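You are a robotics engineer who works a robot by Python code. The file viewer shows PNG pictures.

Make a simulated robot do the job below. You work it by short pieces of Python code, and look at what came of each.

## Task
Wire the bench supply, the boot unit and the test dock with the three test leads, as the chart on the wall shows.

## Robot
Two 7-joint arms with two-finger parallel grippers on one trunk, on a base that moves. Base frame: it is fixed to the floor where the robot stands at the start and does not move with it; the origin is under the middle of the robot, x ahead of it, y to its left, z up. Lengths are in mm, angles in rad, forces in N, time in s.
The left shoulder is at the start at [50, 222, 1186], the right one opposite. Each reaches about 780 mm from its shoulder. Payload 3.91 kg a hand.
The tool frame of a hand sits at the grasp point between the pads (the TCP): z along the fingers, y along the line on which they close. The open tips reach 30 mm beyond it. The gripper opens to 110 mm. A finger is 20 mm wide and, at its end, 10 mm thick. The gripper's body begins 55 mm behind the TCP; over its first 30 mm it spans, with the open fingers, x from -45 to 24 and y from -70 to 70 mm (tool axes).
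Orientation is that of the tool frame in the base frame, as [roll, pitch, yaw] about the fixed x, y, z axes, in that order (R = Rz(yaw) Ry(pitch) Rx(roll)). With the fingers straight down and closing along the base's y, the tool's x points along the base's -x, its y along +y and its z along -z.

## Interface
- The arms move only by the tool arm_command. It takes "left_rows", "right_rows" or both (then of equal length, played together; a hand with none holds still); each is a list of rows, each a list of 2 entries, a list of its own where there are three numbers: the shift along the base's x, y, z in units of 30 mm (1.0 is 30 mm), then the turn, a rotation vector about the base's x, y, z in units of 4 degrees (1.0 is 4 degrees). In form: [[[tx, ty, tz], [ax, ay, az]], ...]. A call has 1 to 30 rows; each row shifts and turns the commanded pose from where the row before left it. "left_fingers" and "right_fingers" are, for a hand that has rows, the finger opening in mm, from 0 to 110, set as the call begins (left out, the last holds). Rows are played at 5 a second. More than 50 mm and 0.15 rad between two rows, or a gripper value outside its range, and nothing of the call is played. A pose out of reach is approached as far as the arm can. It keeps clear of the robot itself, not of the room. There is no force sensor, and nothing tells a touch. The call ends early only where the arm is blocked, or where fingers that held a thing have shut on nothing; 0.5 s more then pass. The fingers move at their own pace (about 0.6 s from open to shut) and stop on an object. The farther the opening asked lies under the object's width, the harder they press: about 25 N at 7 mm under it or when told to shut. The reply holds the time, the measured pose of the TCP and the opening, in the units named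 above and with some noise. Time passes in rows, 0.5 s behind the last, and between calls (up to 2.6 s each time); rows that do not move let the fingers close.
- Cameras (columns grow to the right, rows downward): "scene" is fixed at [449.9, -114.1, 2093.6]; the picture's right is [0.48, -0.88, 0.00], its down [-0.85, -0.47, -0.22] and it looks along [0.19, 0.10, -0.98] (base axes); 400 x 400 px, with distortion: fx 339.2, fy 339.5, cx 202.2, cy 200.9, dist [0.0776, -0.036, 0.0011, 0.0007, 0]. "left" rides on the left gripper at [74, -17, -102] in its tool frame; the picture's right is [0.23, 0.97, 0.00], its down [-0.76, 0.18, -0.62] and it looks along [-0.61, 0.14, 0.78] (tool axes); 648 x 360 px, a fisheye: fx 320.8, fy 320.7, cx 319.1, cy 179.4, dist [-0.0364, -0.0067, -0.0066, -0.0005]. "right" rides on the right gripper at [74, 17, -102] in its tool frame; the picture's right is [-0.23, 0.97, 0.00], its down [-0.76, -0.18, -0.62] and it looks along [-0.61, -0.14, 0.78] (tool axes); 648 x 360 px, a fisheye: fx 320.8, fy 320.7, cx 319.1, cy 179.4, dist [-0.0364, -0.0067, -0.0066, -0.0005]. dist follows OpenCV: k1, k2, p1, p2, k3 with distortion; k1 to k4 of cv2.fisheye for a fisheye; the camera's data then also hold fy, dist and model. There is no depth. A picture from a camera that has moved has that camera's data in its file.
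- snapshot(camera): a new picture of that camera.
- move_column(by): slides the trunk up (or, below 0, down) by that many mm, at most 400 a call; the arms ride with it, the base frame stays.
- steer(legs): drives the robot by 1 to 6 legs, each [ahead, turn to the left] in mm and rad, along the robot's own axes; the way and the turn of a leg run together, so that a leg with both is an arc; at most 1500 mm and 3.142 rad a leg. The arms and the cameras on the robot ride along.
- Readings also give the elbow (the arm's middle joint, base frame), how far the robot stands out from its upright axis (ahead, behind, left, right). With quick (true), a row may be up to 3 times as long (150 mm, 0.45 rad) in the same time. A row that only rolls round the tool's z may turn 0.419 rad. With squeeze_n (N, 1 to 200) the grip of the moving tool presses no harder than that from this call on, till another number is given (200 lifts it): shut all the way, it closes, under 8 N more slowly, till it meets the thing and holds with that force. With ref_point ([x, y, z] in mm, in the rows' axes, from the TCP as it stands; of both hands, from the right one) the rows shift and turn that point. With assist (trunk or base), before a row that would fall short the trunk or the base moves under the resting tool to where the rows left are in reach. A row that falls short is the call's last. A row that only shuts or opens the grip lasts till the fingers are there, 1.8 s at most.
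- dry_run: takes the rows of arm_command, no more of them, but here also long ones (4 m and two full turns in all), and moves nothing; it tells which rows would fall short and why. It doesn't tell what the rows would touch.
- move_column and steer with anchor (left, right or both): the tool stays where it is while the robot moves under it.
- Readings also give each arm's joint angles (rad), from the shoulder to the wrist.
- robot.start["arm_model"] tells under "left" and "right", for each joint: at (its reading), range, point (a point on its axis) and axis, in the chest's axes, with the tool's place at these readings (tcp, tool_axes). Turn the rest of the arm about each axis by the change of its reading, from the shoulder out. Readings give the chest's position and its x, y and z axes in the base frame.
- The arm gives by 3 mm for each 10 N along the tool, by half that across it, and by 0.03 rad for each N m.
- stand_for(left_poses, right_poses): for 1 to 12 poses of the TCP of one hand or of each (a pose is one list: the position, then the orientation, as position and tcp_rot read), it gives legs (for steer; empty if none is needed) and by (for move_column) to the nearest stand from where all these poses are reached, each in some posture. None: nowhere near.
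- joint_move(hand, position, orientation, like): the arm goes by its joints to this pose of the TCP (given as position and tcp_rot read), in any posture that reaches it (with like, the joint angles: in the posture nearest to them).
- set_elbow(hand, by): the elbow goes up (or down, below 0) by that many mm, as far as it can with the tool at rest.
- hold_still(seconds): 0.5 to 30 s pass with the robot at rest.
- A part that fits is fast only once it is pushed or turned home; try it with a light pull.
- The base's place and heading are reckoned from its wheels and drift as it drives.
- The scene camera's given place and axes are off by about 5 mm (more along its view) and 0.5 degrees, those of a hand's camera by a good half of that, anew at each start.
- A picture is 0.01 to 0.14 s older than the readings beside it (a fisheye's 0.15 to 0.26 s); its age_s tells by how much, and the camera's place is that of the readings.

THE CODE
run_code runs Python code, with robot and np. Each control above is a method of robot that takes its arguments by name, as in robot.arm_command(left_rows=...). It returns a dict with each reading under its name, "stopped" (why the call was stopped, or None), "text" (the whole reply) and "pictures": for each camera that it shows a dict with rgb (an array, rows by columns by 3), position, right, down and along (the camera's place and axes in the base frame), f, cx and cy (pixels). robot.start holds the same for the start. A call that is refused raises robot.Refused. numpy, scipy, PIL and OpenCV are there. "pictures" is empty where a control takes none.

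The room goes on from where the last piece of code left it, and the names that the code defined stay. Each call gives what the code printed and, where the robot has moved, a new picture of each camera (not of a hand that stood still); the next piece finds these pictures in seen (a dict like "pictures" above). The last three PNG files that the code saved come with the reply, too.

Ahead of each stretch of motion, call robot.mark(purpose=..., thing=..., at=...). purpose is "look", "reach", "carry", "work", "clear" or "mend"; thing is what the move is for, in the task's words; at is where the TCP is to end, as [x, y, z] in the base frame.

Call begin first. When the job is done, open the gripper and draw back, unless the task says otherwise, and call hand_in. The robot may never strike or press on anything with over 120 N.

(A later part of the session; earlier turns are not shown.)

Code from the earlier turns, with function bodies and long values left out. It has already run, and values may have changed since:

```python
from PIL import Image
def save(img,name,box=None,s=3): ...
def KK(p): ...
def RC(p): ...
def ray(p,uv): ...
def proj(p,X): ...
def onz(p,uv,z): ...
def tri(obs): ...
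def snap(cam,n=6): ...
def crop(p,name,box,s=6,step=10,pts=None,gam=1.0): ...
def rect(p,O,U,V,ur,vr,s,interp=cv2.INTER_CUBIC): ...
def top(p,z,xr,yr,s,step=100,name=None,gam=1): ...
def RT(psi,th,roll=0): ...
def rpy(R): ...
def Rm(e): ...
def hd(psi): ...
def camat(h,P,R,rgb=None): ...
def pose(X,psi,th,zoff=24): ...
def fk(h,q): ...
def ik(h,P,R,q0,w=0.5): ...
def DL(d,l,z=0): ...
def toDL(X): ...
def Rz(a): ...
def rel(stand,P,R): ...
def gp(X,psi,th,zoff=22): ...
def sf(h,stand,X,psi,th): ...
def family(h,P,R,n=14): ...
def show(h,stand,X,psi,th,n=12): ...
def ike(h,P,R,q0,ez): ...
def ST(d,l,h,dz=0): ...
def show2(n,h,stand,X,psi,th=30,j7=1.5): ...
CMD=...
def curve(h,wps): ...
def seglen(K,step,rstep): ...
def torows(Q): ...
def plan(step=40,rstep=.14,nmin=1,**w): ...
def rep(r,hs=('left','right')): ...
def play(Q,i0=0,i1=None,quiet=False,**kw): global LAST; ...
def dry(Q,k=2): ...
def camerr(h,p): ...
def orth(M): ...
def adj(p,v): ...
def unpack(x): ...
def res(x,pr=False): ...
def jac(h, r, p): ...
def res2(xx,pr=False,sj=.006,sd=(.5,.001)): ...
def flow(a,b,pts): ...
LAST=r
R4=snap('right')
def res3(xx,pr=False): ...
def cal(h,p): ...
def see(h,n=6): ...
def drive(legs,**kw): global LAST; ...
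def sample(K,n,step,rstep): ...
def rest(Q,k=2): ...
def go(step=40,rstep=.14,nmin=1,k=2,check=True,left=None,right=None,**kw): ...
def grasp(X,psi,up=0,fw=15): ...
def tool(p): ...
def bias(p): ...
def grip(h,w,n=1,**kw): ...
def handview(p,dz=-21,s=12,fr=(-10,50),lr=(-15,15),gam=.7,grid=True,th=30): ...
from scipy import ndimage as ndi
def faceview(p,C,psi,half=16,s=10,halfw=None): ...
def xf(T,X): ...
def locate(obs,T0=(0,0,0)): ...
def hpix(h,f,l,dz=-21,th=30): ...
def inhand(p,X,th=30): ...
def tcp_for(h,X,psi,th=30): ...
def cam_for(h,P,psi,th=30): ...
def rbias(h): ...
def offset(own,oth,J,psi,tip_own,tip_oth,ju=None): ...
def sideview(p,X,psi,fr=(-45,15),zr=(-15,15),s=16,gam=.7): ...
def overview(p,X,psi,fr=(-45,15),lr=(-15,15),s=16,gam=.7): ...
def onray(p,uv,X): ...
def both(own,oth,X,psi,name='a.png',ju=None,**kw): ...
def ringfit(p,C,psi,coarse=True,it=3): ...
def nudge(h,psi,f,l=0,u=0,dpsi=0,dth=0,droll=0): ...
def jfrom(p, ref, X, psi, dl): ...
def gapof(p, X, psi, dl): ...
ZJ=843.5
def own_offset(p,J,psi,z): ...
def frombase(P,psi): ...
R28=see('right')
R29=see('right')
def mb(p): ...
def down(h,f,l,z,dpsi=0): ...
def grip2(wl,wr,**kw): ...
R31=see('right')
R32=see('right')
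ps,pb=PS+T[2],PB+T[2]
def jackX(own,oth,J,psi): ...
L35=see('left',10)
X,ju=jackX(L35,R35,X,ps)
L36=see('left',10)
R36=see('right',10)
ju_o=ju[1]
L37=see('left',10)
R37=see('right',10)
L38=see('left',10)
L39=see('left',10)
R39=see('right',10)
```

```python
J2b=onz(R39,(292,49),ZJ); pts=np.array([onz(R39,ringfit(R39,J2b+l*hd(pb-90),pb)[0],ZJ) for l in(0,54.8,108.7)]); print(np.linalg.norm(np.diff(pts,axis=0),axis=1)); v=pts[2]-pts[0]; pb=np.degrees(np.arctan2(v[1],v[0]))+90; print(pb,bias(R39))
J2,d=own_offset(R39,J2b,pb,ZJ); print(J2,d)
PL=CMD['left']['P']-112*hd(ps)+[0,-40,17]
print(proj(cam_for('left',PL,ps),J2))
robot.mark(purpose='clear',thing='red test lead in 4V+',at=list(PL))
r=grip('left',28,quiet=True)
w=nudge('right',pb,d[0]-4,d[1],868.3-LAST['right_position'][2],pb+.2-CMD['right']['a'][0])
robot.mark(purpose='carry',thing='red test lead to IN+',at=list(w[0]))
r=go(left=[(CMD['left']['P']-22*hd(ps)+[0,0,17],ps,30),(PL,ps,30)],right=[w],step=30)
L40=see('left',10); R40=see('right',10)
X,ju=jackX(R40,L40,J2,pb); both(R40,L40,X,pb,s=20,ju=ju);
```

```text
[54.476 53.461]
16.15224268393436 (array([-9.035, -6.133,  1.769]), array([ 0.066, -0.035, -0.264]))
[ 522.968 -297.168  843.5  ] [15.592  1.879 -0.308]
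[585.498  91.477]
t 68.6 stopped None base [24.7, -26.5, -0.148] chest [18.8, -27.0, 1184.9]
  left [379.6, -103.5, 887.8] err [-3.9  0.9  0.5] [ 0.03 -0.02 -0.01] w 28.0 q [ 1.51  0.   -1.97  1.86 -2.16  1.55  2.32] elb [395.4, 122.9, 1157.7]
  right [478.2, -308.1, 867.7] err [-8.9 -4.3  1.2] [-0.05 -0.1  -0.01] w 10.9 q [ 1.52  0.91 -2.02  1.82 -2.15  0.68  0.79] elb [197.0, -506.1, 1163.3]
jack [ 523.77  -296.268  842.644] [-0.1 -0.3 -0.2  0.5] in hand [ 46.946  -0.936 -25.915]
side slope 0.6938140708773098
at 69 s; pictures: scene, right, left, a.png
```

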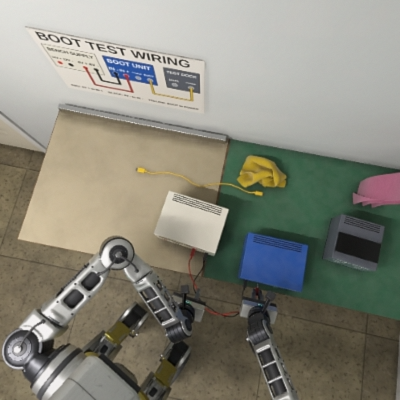

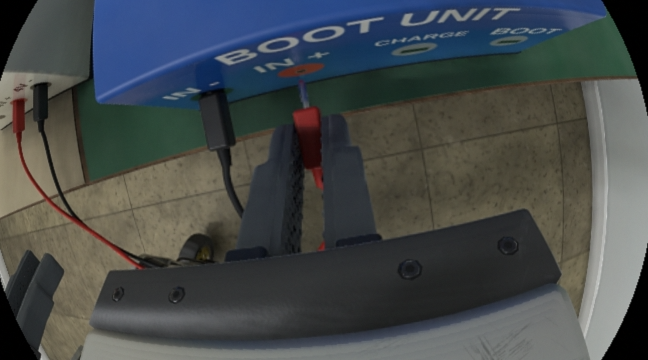

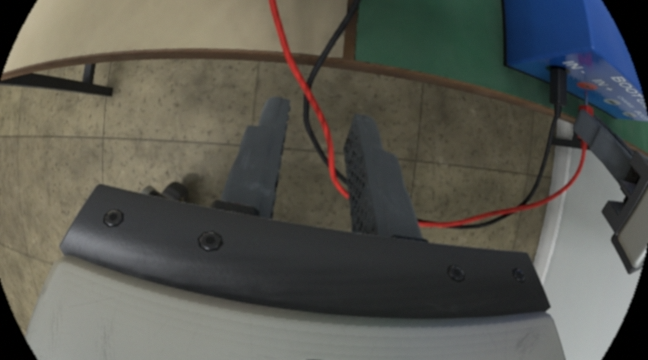

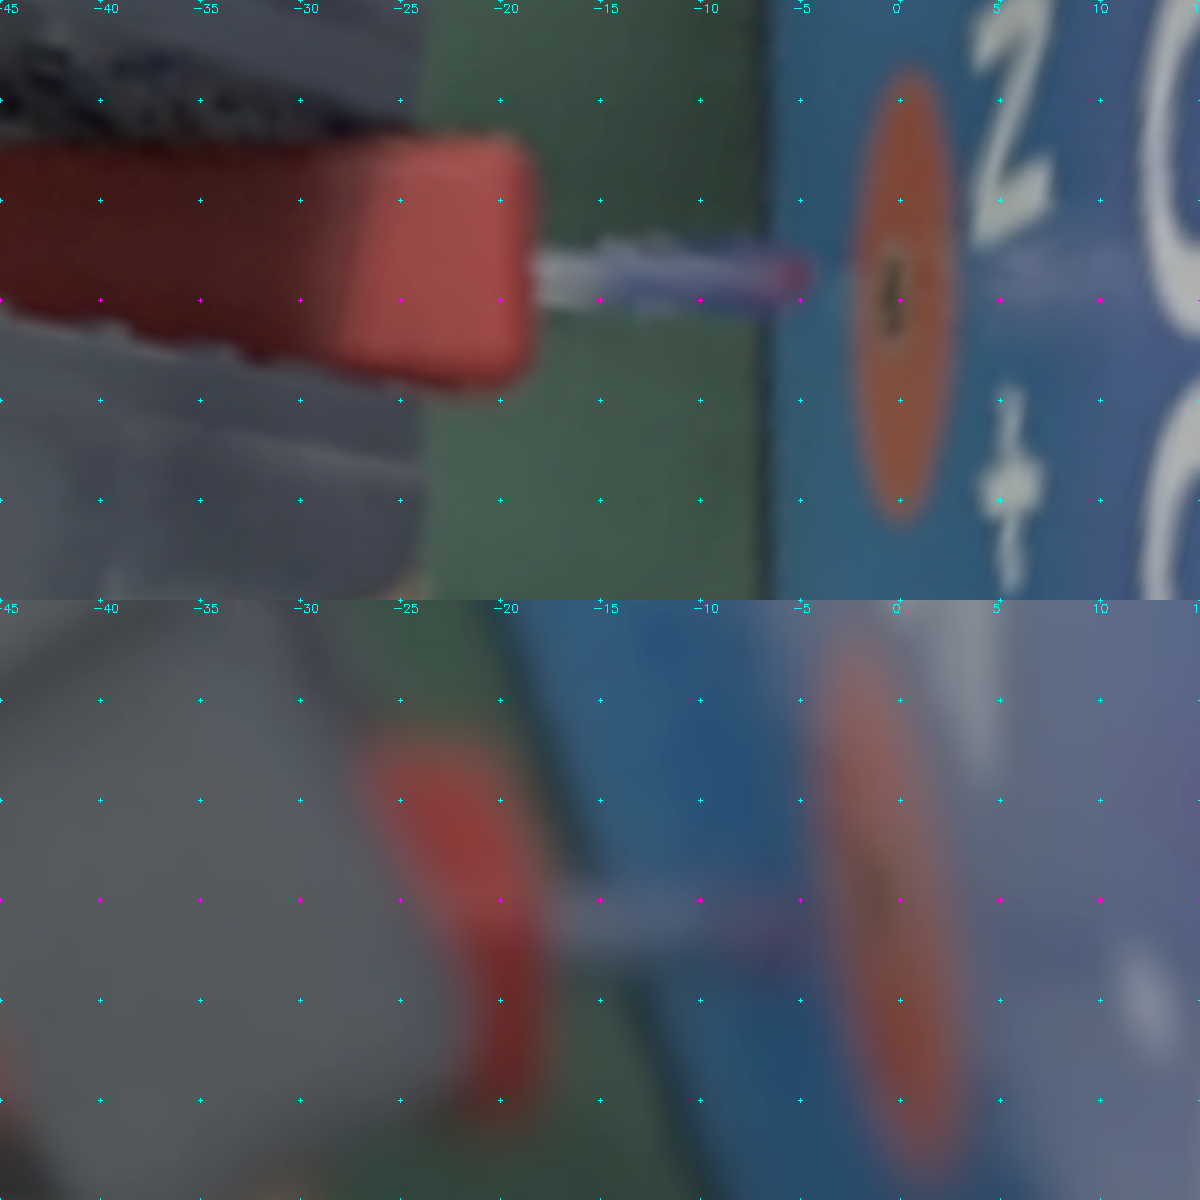

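```python
robot.mark(purpose='work',thing='red test lead into IN+',at=list(CMD['right']['P']+18*hd(pb)))
r=go(right=[nudge('right',pb,2,-1,.75),nudge('right',pb,10.5,-1,.75)],step=4,k=1)
L41=see('left',10); R41=see('right',10); ju_o=ju[1]
for p in(R40,R41): print(gapof(p,X,pb,-54.6))
both(R41,L41,X,pb,s=20,ju=[jfrom(R41,None,X,pb,-54.6),ju_o]);
```

```text
t 69.9 stopped None base [24.7, -26.5, -0.148] chest [18.6, -27.0, 1184.9]
  left [379.5, -103.4, 887.8] err [-4.   1.   0.5] [ 0.03 -0.02 -0.01] w 28.0 q [ 1.51  0.   -1.98  1.86 -2.16  1.55  2.32] elb [392.3, 123.5, 1158.1]
  right [488.3, -306.4, 869.1] err [-9.1 -4.5  1.8] [-0.1   0.07 -0.07] w 10.9 q [ 1.52  0.89 -2.02  1.78 -2.11  0.68  0.76] elb [201.8, -500.8, 1165.3]
[ 46.774  -0.946 -25.19 ]
[ 39.505   0.476 -25.208]
at 70 s; pictures: scene, right, a.png
```

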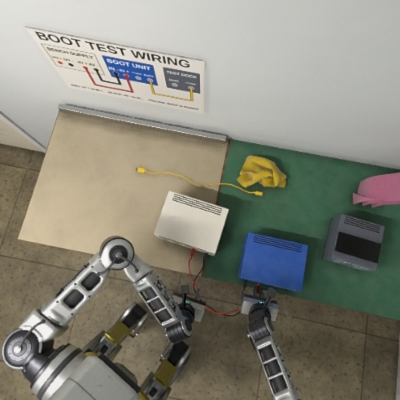

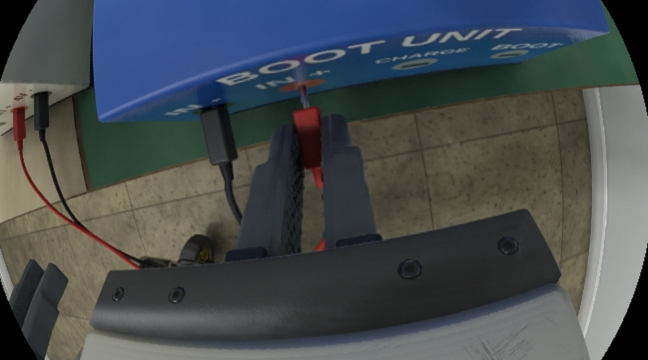

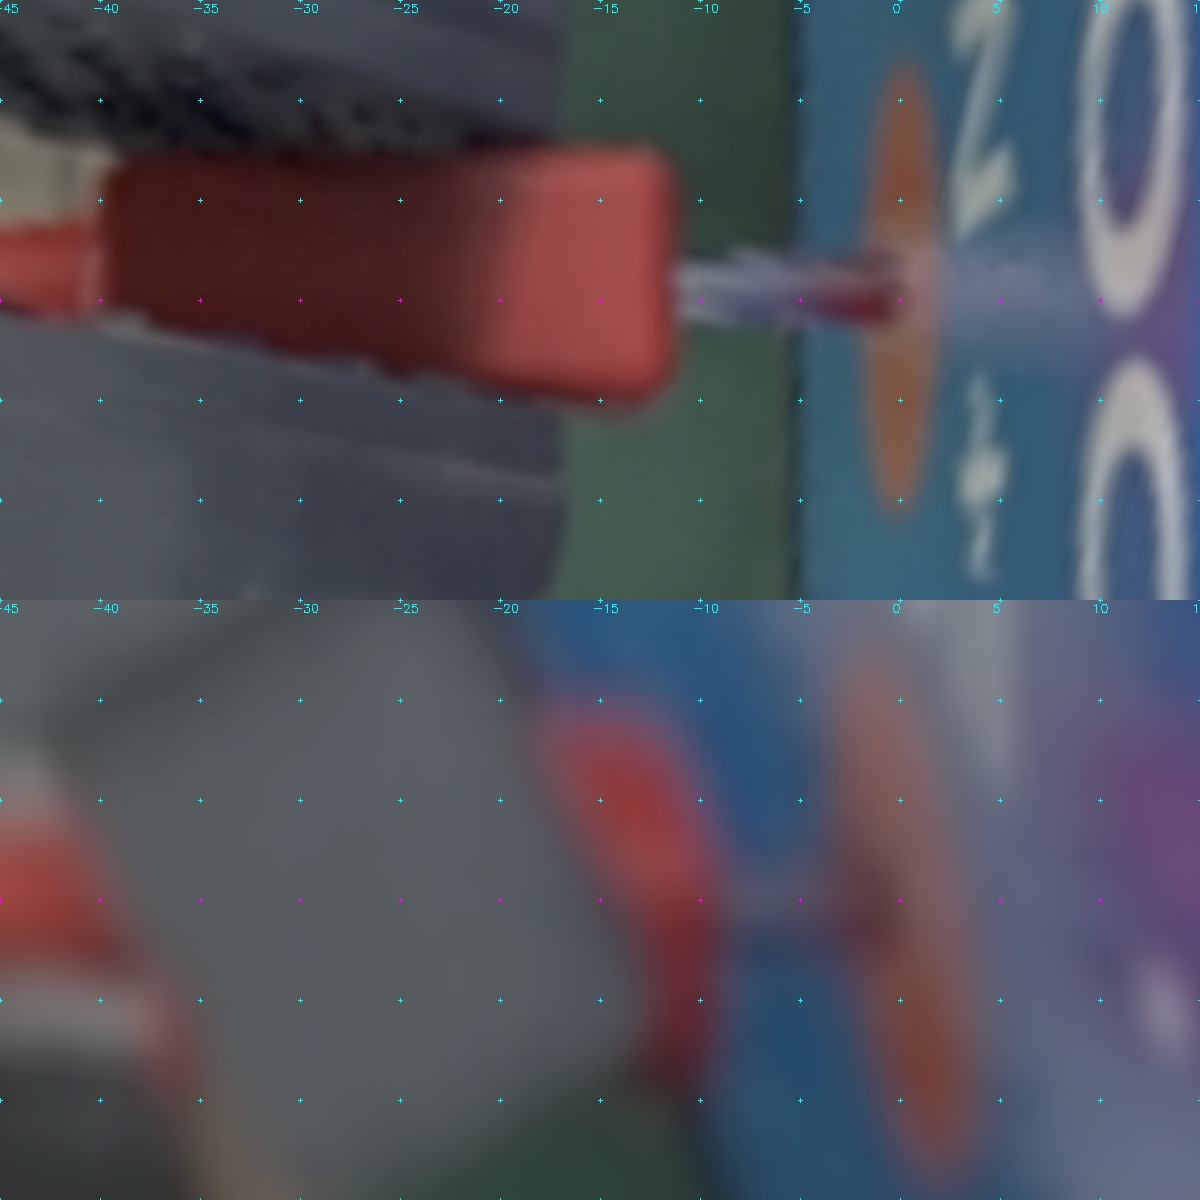

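```python
r=go(right=[nudge('right',pb,15.8,0,0)],step=4,k=1)
L42=see('left',10); R42=see('right',10)
print(gapof(R42,X,pb,-54.6))
both(R42,L42,X,pb,s=20,ju=[jfrom(R42,None,X,pb,-54.6),ju_o]); print(flow(L40,L42,[(349,55),(506,63)]))
Image.fromarray(handview(R42,s=12,lr=(-20,65),fr=(-10,45))).save('b.png')
```

```text
t 71.4 stopped None base [24.6, -26.6, -0.149] chest [17.8, -27.5, 1184.2]
  left [377.8, -104.8, 886.6] err [-5.7 -0.4 -0.7] [-0.   -0.14 -0.1 ] w 28.0 q [ 1.51  0.   -1.98  1.86 -2.16  1.55  2.32] elb [392.5, 124.4, 1158.5]
  right [496.0, -304.6, 869.6] err [-16.6  -7.1   2.3] [-0.45  0.74 -0.61] w 10.9 q [ 1.52  0.85 -2.01  1.74 -2.07  0.69  0.74] elb [209.9, -495.9, 1165.5]
[ 28.728   0.293 -25.381]
[[-0.028 -1.526]
 [-0.622 -1.539]]
at 71 s; pictures: scene, right, a.png, b.png
```

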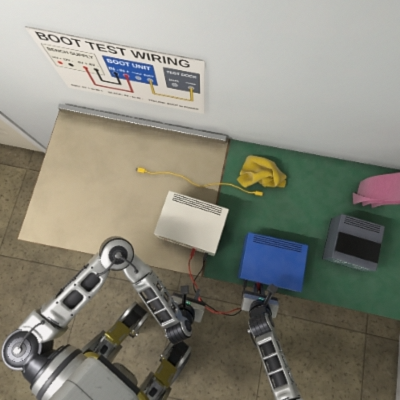

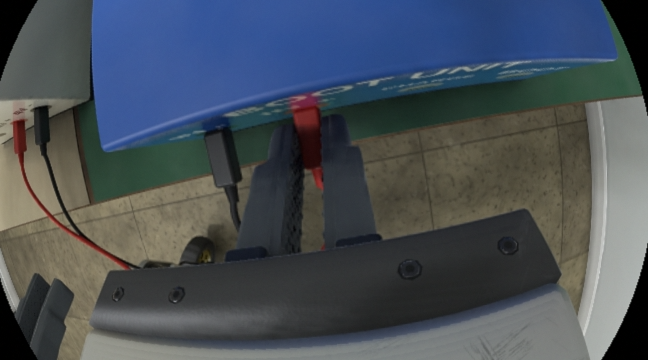

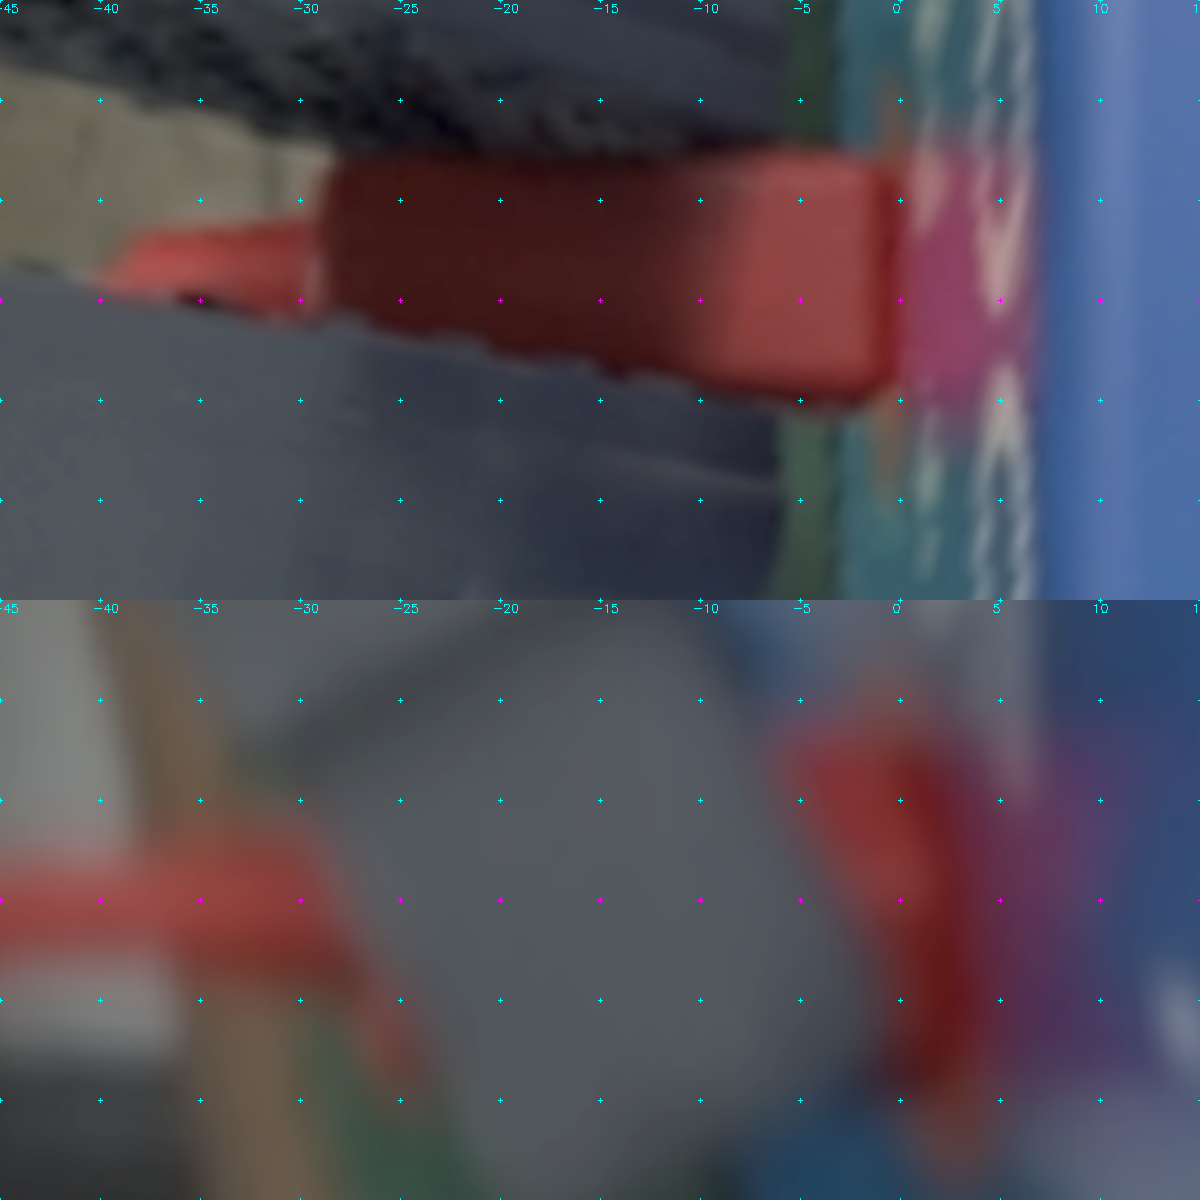

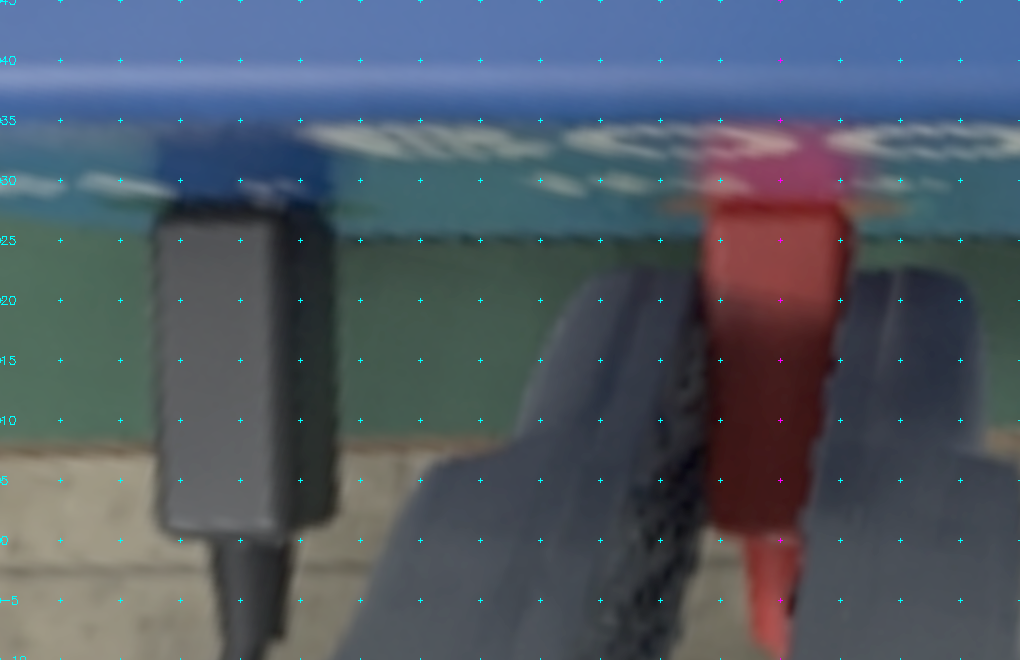

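```python
r=go(right=[nudge('right',pb,-9.5,0,0)],step=4,k=1)
R43=see('right',10); print(gapof(R43,X,pb,-54.6))
Image.fromarray(handview(R43,s=12,lr=(-20,65),fr=(-10,45))).save('a.png')
# plane sweep for the cloth's height
def sweep(ps_,xr,yr,zs,s=1.5,win=9):
    cost=[]
    for z in zs:
        ims=[rect(p,[0,0,z],[0,-1,0],[-1,0,0],(-yr[1],-yr[0]),(-xr[1],-xr[0]),s).astype(float) for p in ps_]
        ims=[np.log(i+12) for i in ims]; ims=[i-ndi.gaussian_filter(i,(8,8,0)) for i in ims]
        cost.append(ndi.gaussian_filter(np.var(ims,0).sum(2),win/2))
    return np.array(zs)[np.argmin(cost,0)]
H=sweep([R29,R4,R32],(800,960),(-220,-30),np.arange(795,880,2.))
print(H[::15,::15].astype(int))
Image.fromarray(np.vstack([np.hstack([top(p,z,(790,970),(-230,-20),2.4,step=20) for p in(R29,cal('right',R4),R31)]) for z in(803,830)])).save('b.png')
```

```text
t 72.6 stopped None base [24.8, -26.5, -0.148] chest [21.0, -27.5, 1183.6]
  left [379.2, -104.8, 886.5] err [-4.3 -0.4 -0.8] [-0.03  0.03 -0.15] w 28.0 q [ 1.51  0.   -1.97  1.86 -2.16  1.55  2.32] elb [392.2, 125.7, 1158.0]
  right [496.6, -304.4, 868.2] err [-6.9 -4.3  0.9] [-0.23 -0.39 -0.33] w 10.9 q [ 1.51  0.87 -2.    1.76 -2.12  0.68  0.77] elb [208.3, -495.7, 1163.8]
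[ 28.004   0.546 -25.111]
[[857 861 861 869 871 869 879 879 879 859 795 879 879 879 879 857 849 845 835]
 [859 865 865 875 867 801 807 817 821 829 799 879 879 879 863 861 851 857 841]
 [863 879 879 879 795 815 823 829 833 839 839 813 879 879 867 867 867 861 853]
 [869 879 827 797 797 855 855 861 845 847 843 875 861 879 875 873 875 869 859]
 [837 835 835 841 807 865 873 875 875 859 803 795 877 869 817 879 879 875 863]
 [839 839 837 849 813 795 825 819 829 841 825 803 863 877 865 855 849 879 867]
 [839 839 833 813 817 841 845 833 839 855 833 795 873 829 869 861 853 879 875]
 [835 833 835 841 819 873 853 853 869 861 839 879 849 835 875 867 795 879 879]
 [839 837 879 825 805 879 879 861 873 865 795 809 855 839 879 811 815 879 879]
 [839 837 879 807 803 801 861 865 875 803 801 815 861 849 855 871 795 877 879]
 [857 841 879 817 801 839 825 871 861 809 807 817 869 857 817 799 795 797 819]
 [873 795 879 821 809 841 835 801 807 813 823 819 813 833 829 811 823 827 795]
 [829 799 825 827 817 825 833 809 811 837 825 825 867 871 837 825 827 821 801]
 [831 835 813 817 819 823 803 799 795 795 799 795 879 879 837 825 837 821 811]
 [833 847 817 795 819 821 803 821 801 805 799 819 879 853 843 841 837 821 801]
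 [809 805 819 805 819 819 879 879 879 805 799 817 819 795 849 829 845 831 811]]
at 73 s; pictures: scene, a.png, b.png
```

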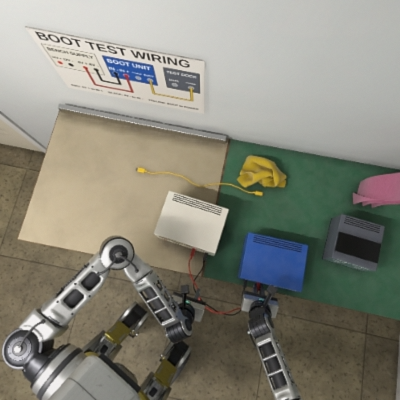

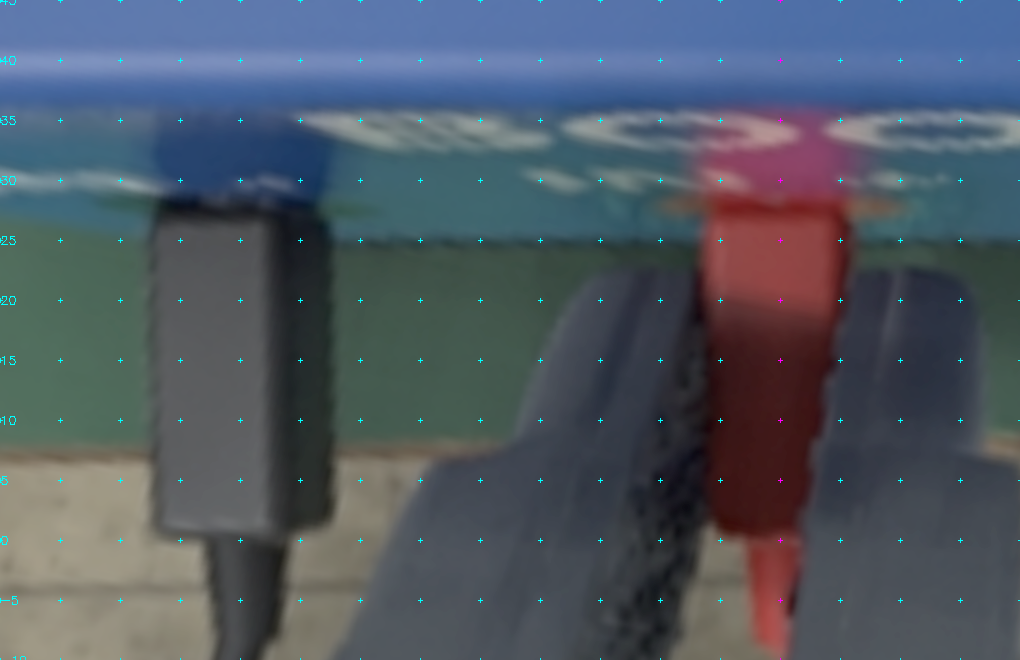

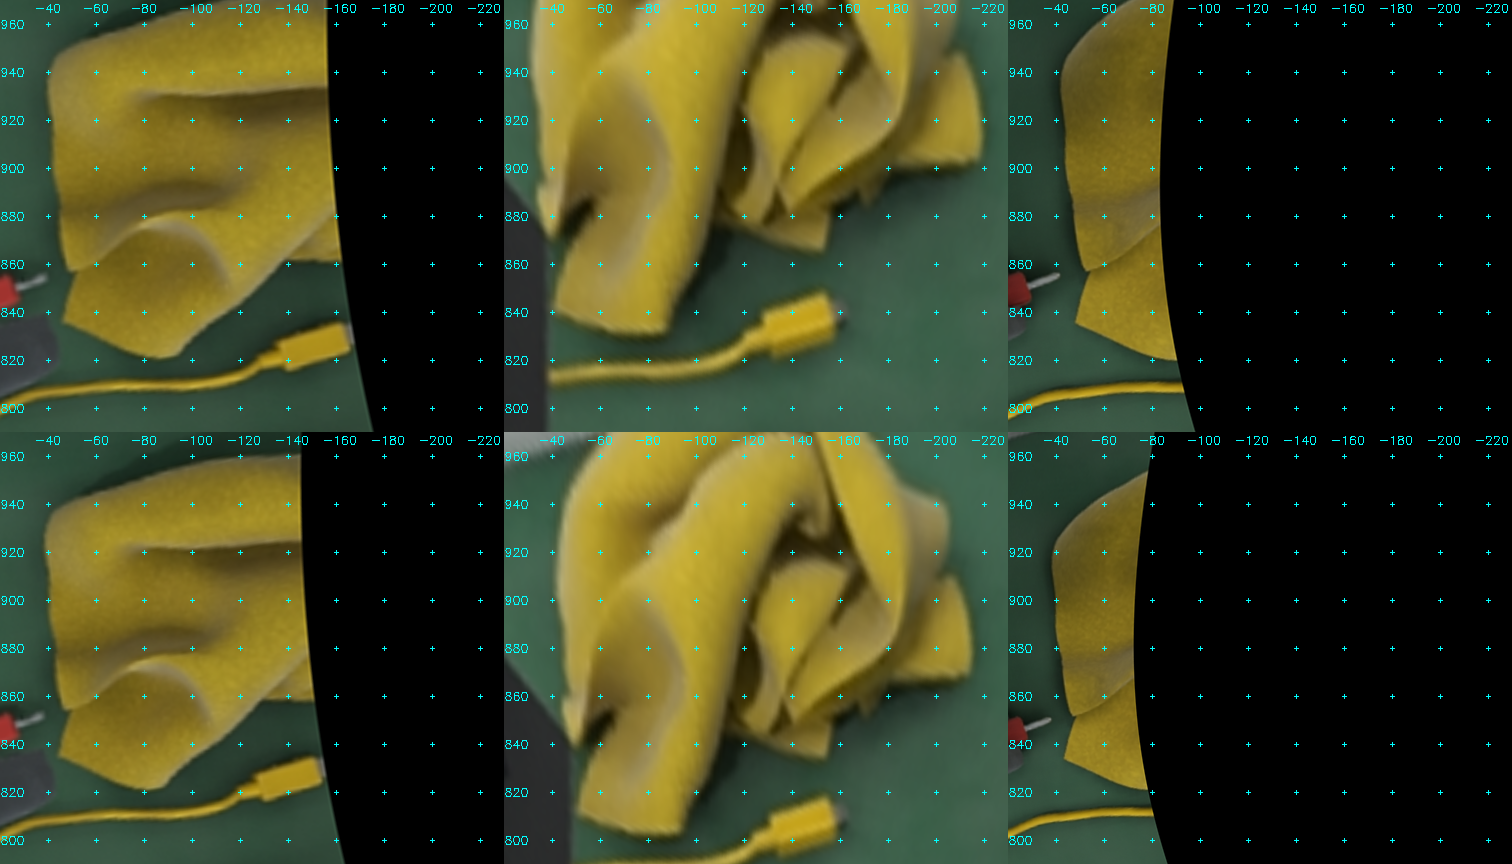

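```python
robot.mark(purpose='clear',thing='red test lead in IN+',at=list(CMD['right']['P']-20*hd(pb)+[0,0,30]))
r=grip('right',28,quiet=True)
pl,al=frombase((544,183,1005),97); pr,ar=frombase((577,-255,1005),-82)
robot.mark(purpose='reach',thing='yellow test lead',at=[690,283,832])
r=go(right=[(CMD['right']['P']-20*hd(pb)+[0,0,30],pb,30),((500,-325,965),pb-25,30),(pr,ar,30)],left=[((420,-55,985),30,30),(pl,al,30)],k=0,left_fingers=34)
R44=see('right'); L44=see('left'); sc44=see('scene')
print([toDL(onz(sc44,uv,z)).round() for uv in((230,316),(200,300),(193,286)) for z in(720,780)])
Image.fromarray(np.vstack([rect(p,[722,-470,900],hd(12-90),[0,0,-1],(-20,200),(-10,110),5) for p in(R28,R44)])).save('a.png')
crop(sc44,'b.png',(160,230,290,350),7)
```

```text
t 76.8 stopped None base [24.7, -26.5, -0.148] chest [19.7, -27.7, 1183.3]
  left [585.0, 73.1, 1004.7] err [-4.7 -0.6 -0.3] [ 0.25  0.02 -0.15] w 34.0 q [ 1.71  0.24 -1.9   1.07 -1.63  1.8   2.47] elb [397.9, 194.0, 1217.2]
  right [548.1, -368.1, 1005.4] err [-9.3 -3.8  0.4] [-0.14  0.08 -0.49] w 27.9 q [ 1.68  0.43 -1.83  1.14 -1.83  1.7   2.13] elb [295.4, -400.6, 1209.4]
[array([ 272., -371.,  720.]), array([ 277., -365.,  780.]), array([ 305., -246.,  720.]), array([ 309., -246.,  780.]), array([ 350., -208.,  720.]), array([ 352., -210.,  780.])]
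at 77 s; pictures: scene, right, left, a.png, b.png
```

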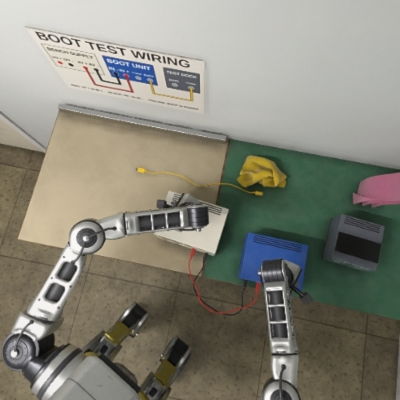

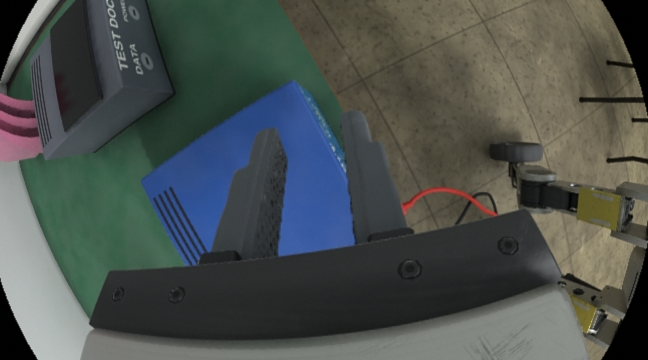

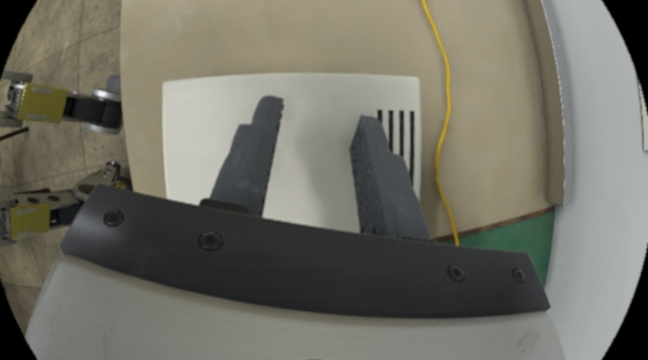

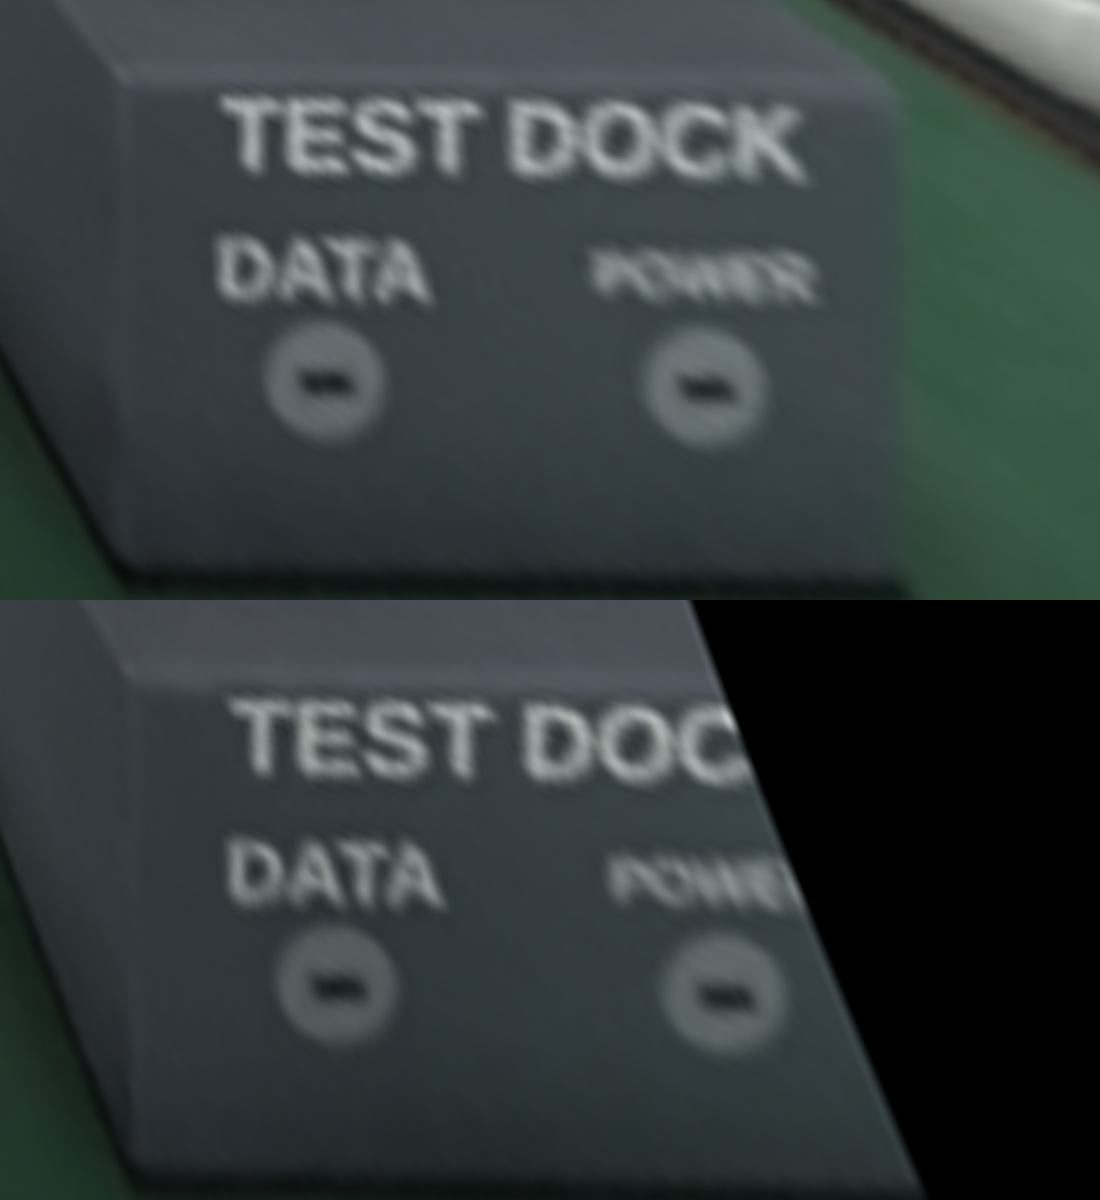

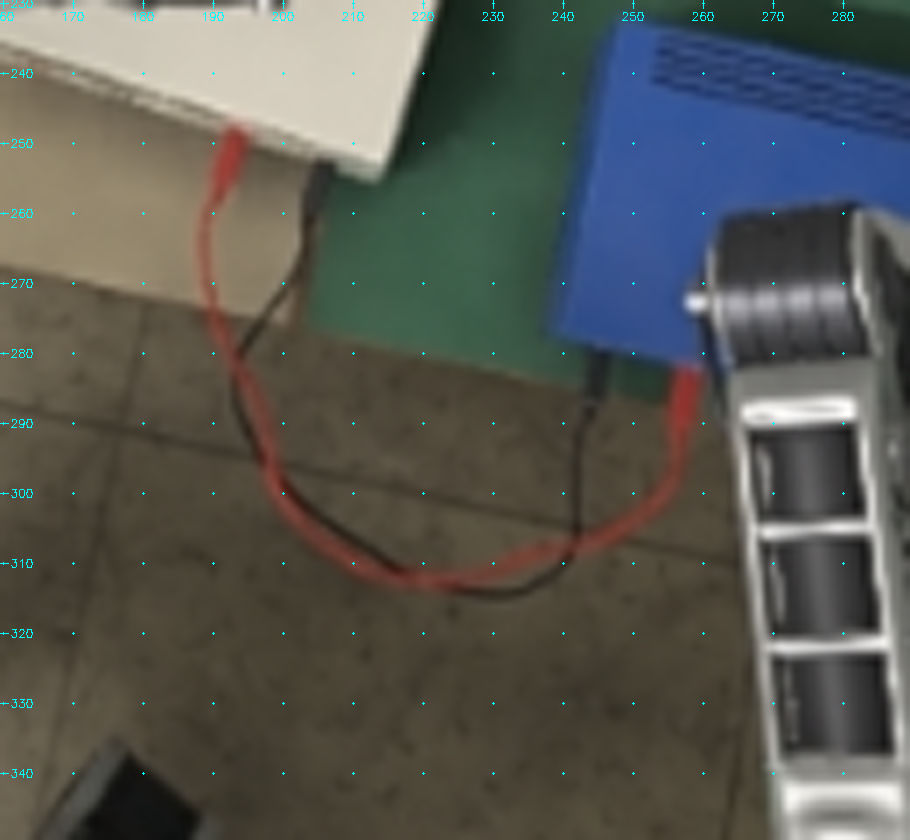

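```python
r=drive([[183,0.382]])
L45=see('left'); R45=see('right')
Image.fromarray(np.hstack([top(L45,810,(630,750),(235,355),6,step=20),top(R45,810,(770,890),(-205,-85),6,step=20)])).save('a.png')
Image.fromarray(np.vstack([np.hstack([top(p,z,(790,970),(-230,-20),2.4,step=20) for p in(R45,R29,R32)]) for z in(803,845)])).save('b.png')
```

```text
t 78.6 stopped None base [197.3, -18.3, 0.233] chest [197.2, -20.4, 1183.9]
  left [686.2, 284.3, 1005.1] err [ 1.6 -0.5  0.1] [-0.08  0.11  0.02] w 34.0 q [ 1.71  0.24 -1.9   1.07 -1.63  1.79  2.47] elb [465.5, 328.0, 1219.3]
  right [816.1, -139.3, 1005.8] err [-1.3 -5.5  0.8] [-0.22 -0.12 -0.37] w 27.9 q [ 1.68  0.43 -1.83  1.14 -1.84  1.7   2.13] elb [587.4, -264.3, 1210.1]
at 79 s; pictures: scene, right, left, a.png, b.png
```

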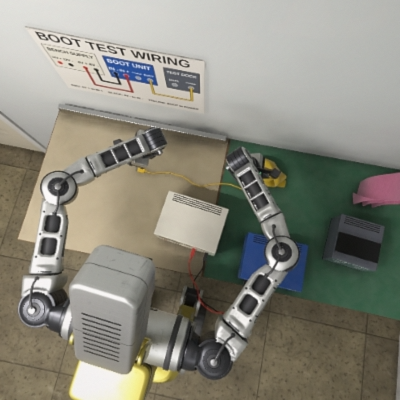

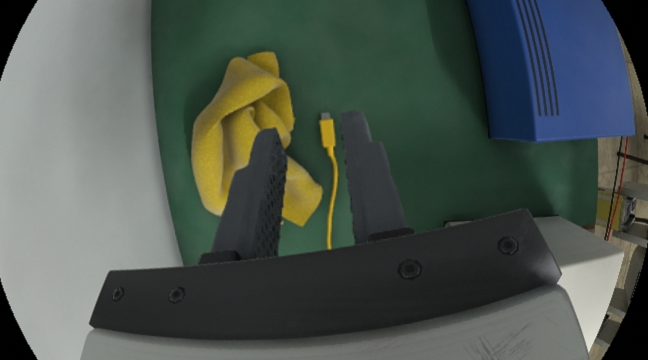

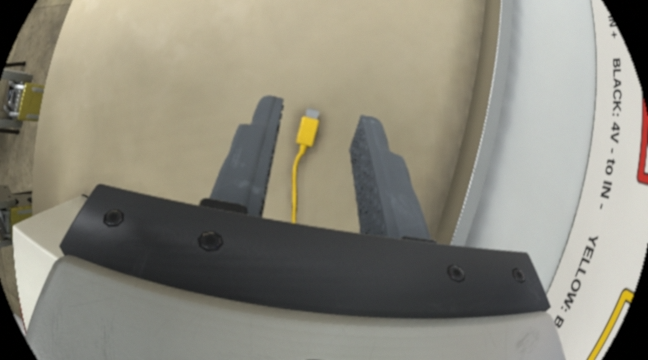

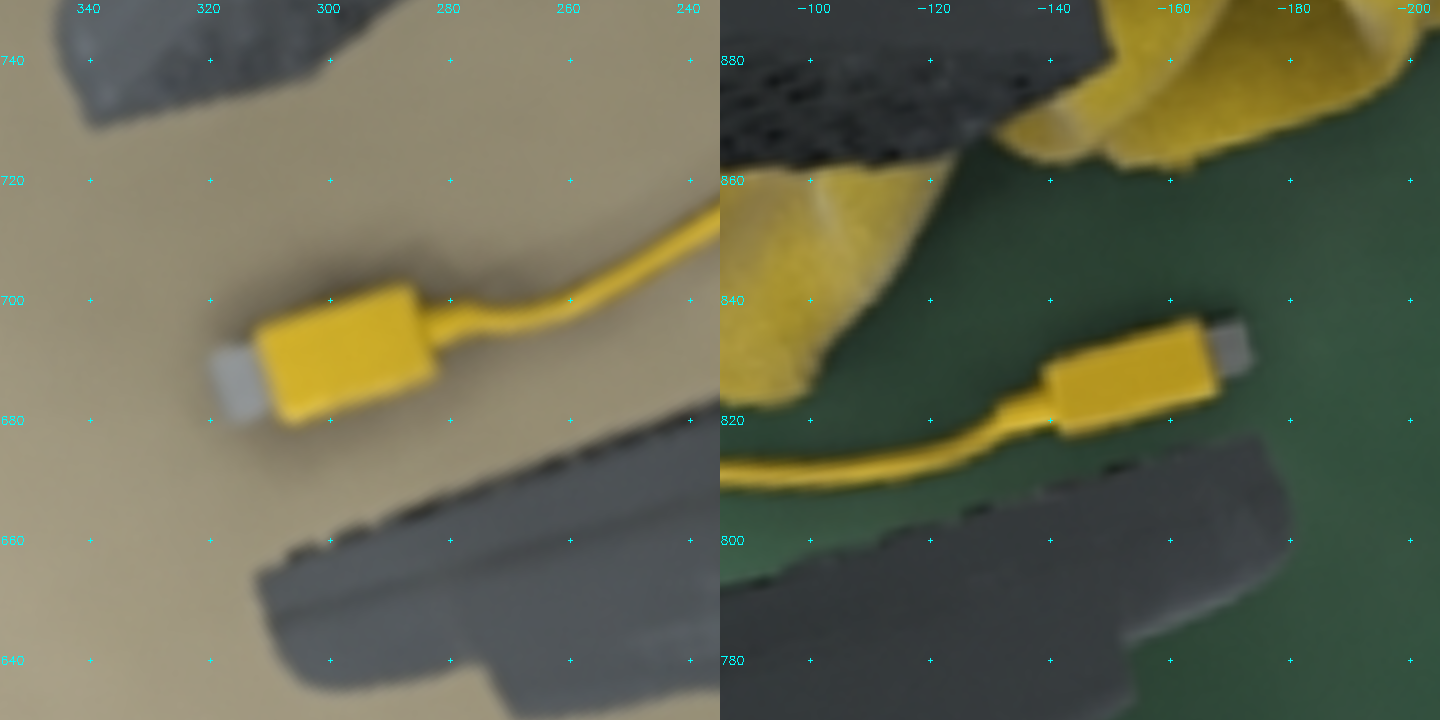

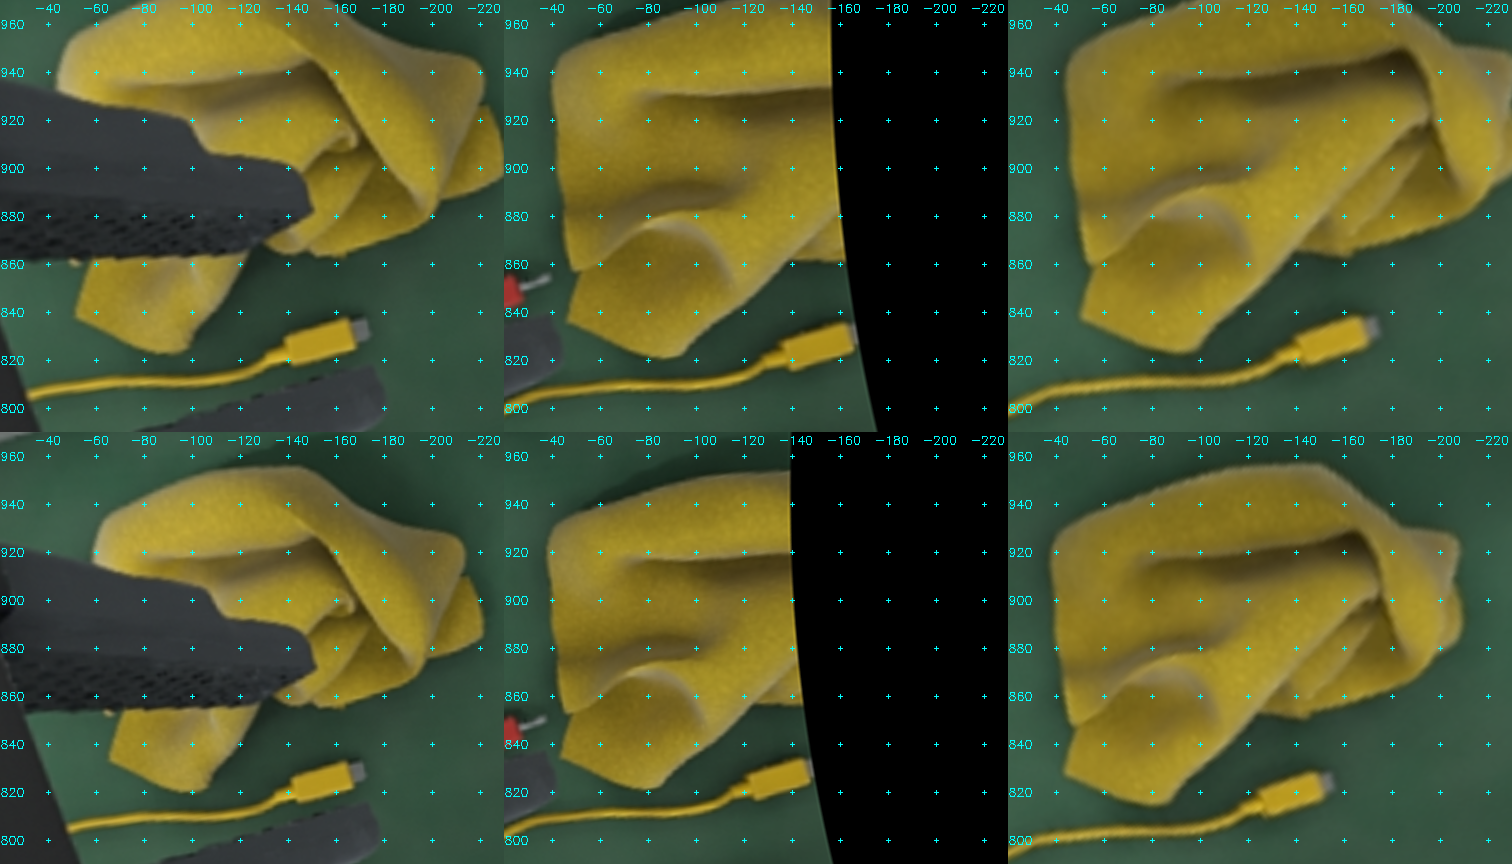

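```python
PL=grasp((691,297.5),106.8,25)-mb(L45); PR=grasp((827.3,-153.5),-73.5,25)-mb(R45)
robot.mark(purpose='reach',thing='yellow test lead, both plugs',at=list(PL-[0,0,25]))
r=go(left=[(PL,106.8,30)],right=[(PR,-73.1,30)],k=2)
L46=see('left'); R46=see('right')
Image.fromarray(np.hstack([handview(L46,811-LAST['left_position'][2],s=16),handview(R46,811-LAST['right_position'][2],s=16)])).save('a.png')
```

```text
t 80.2 stopped None base [197.8, -18.2, 0.233] chest [197.4, -20.5, 1184.0]
  left [694.8, 282.4, 856.8] err [ 1.5 -1.4 -0.9] [ 0.22  0.15 -0.24] w 34.0 q [ 1.43  0.12 -1.98  0.83 -1.76  1.54  2.41] elb [476.8, 294.1, 1133.0]
  right [823.8, -140.3, 856.2] err [-1.2 -7.2 -0.8] [-0.09 -0.16 -0.34] w 27.9 q [ 1.39  0.28 -1.88  0.82 -1.92  1.47  2.17] elb [591.8, -223.6, 1128.1]
at 80 s; pictures: scene, right, left, a.png
```

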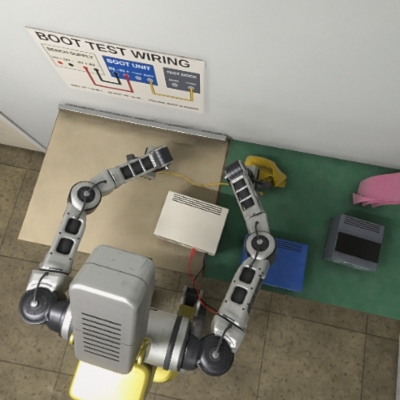

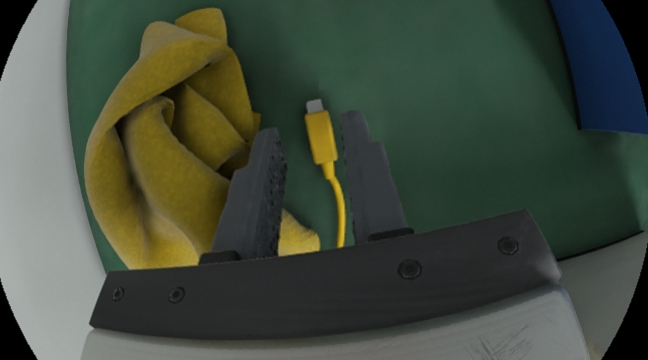

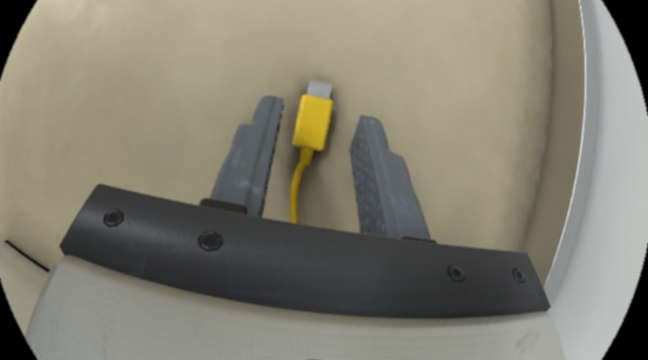

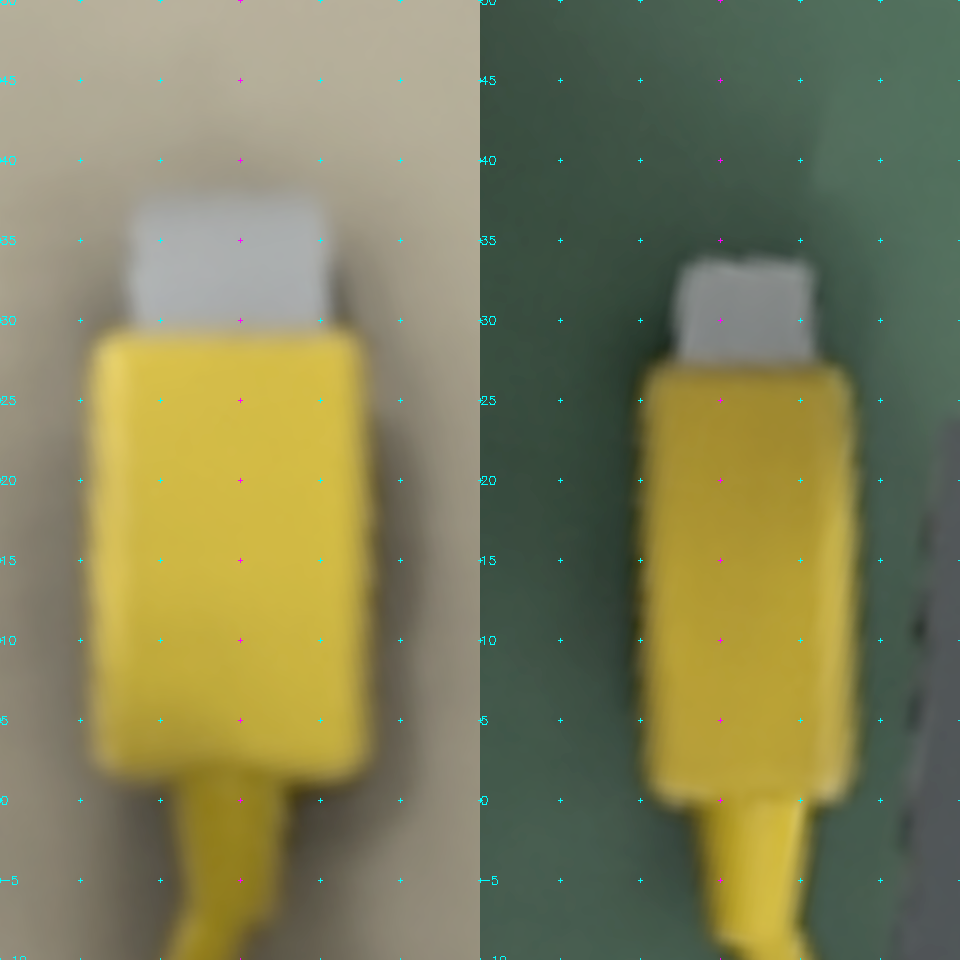

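```python
r=go(left=[down('left',1.2,.6,831.6,.2)],right=[down('right',-.5,-1.7,831.9,.3)],step=14,k=0)
r=grip2(0,0)
L47=see('left'); R47=see('right')
Image.fromarray(np.hstack([handview(L47,s=16),handview(R47,s=16)])).save('a.png')
```

```text
t 81.3 stopped None base [197.8, -18.2, 0.233] chest [197.0, -20.8, 1184.1]
  left [694.0, 282.6, 832.4] err [ 1.7 -2.1 -0.1] [0.13 0.23 0.13] w 33.6 q [ 1.37  0.09 -1.99  0.75 -1.77  1.5   2.4 ] elb [476.1, 280.5, 1118.9]
  right [821.1, -140.3, 833.7] err [-2.2 -7.2  1. ] [-0.09 -0.16 -0.64] w 27.9 q [ 1.34  0.25 -1.88  0.75 -1.93  1.42  2.17] elb [586.7, -215.3, 1110.7]
t 81.9 stopped None base [197.2, -23.3, 0.232] chest [197.3, -20.6, 1184.0]
  left [695.7, 282.5, 833.0] err [ 3.4 -2.2  0.5] [0.26 0.21 0.1 ] w 16.0 q [ 1.37  0.08 -1.99  0.74 -1.77  1.5   2.39] elb [477.2, 279.5, 1115.4]
  right [821.4, -139.8, 832.6] err [-1.9 -6.7 -0.1] [ 0.03 -0.18 -0.15] w 12.1 q [ 1.34  0.25 -1.88  0.76 -1.93  1.42  2.16] elb [590.5, -212.8, 1113.3]
at 82 s; pictures: scene, right, left, a.png
```

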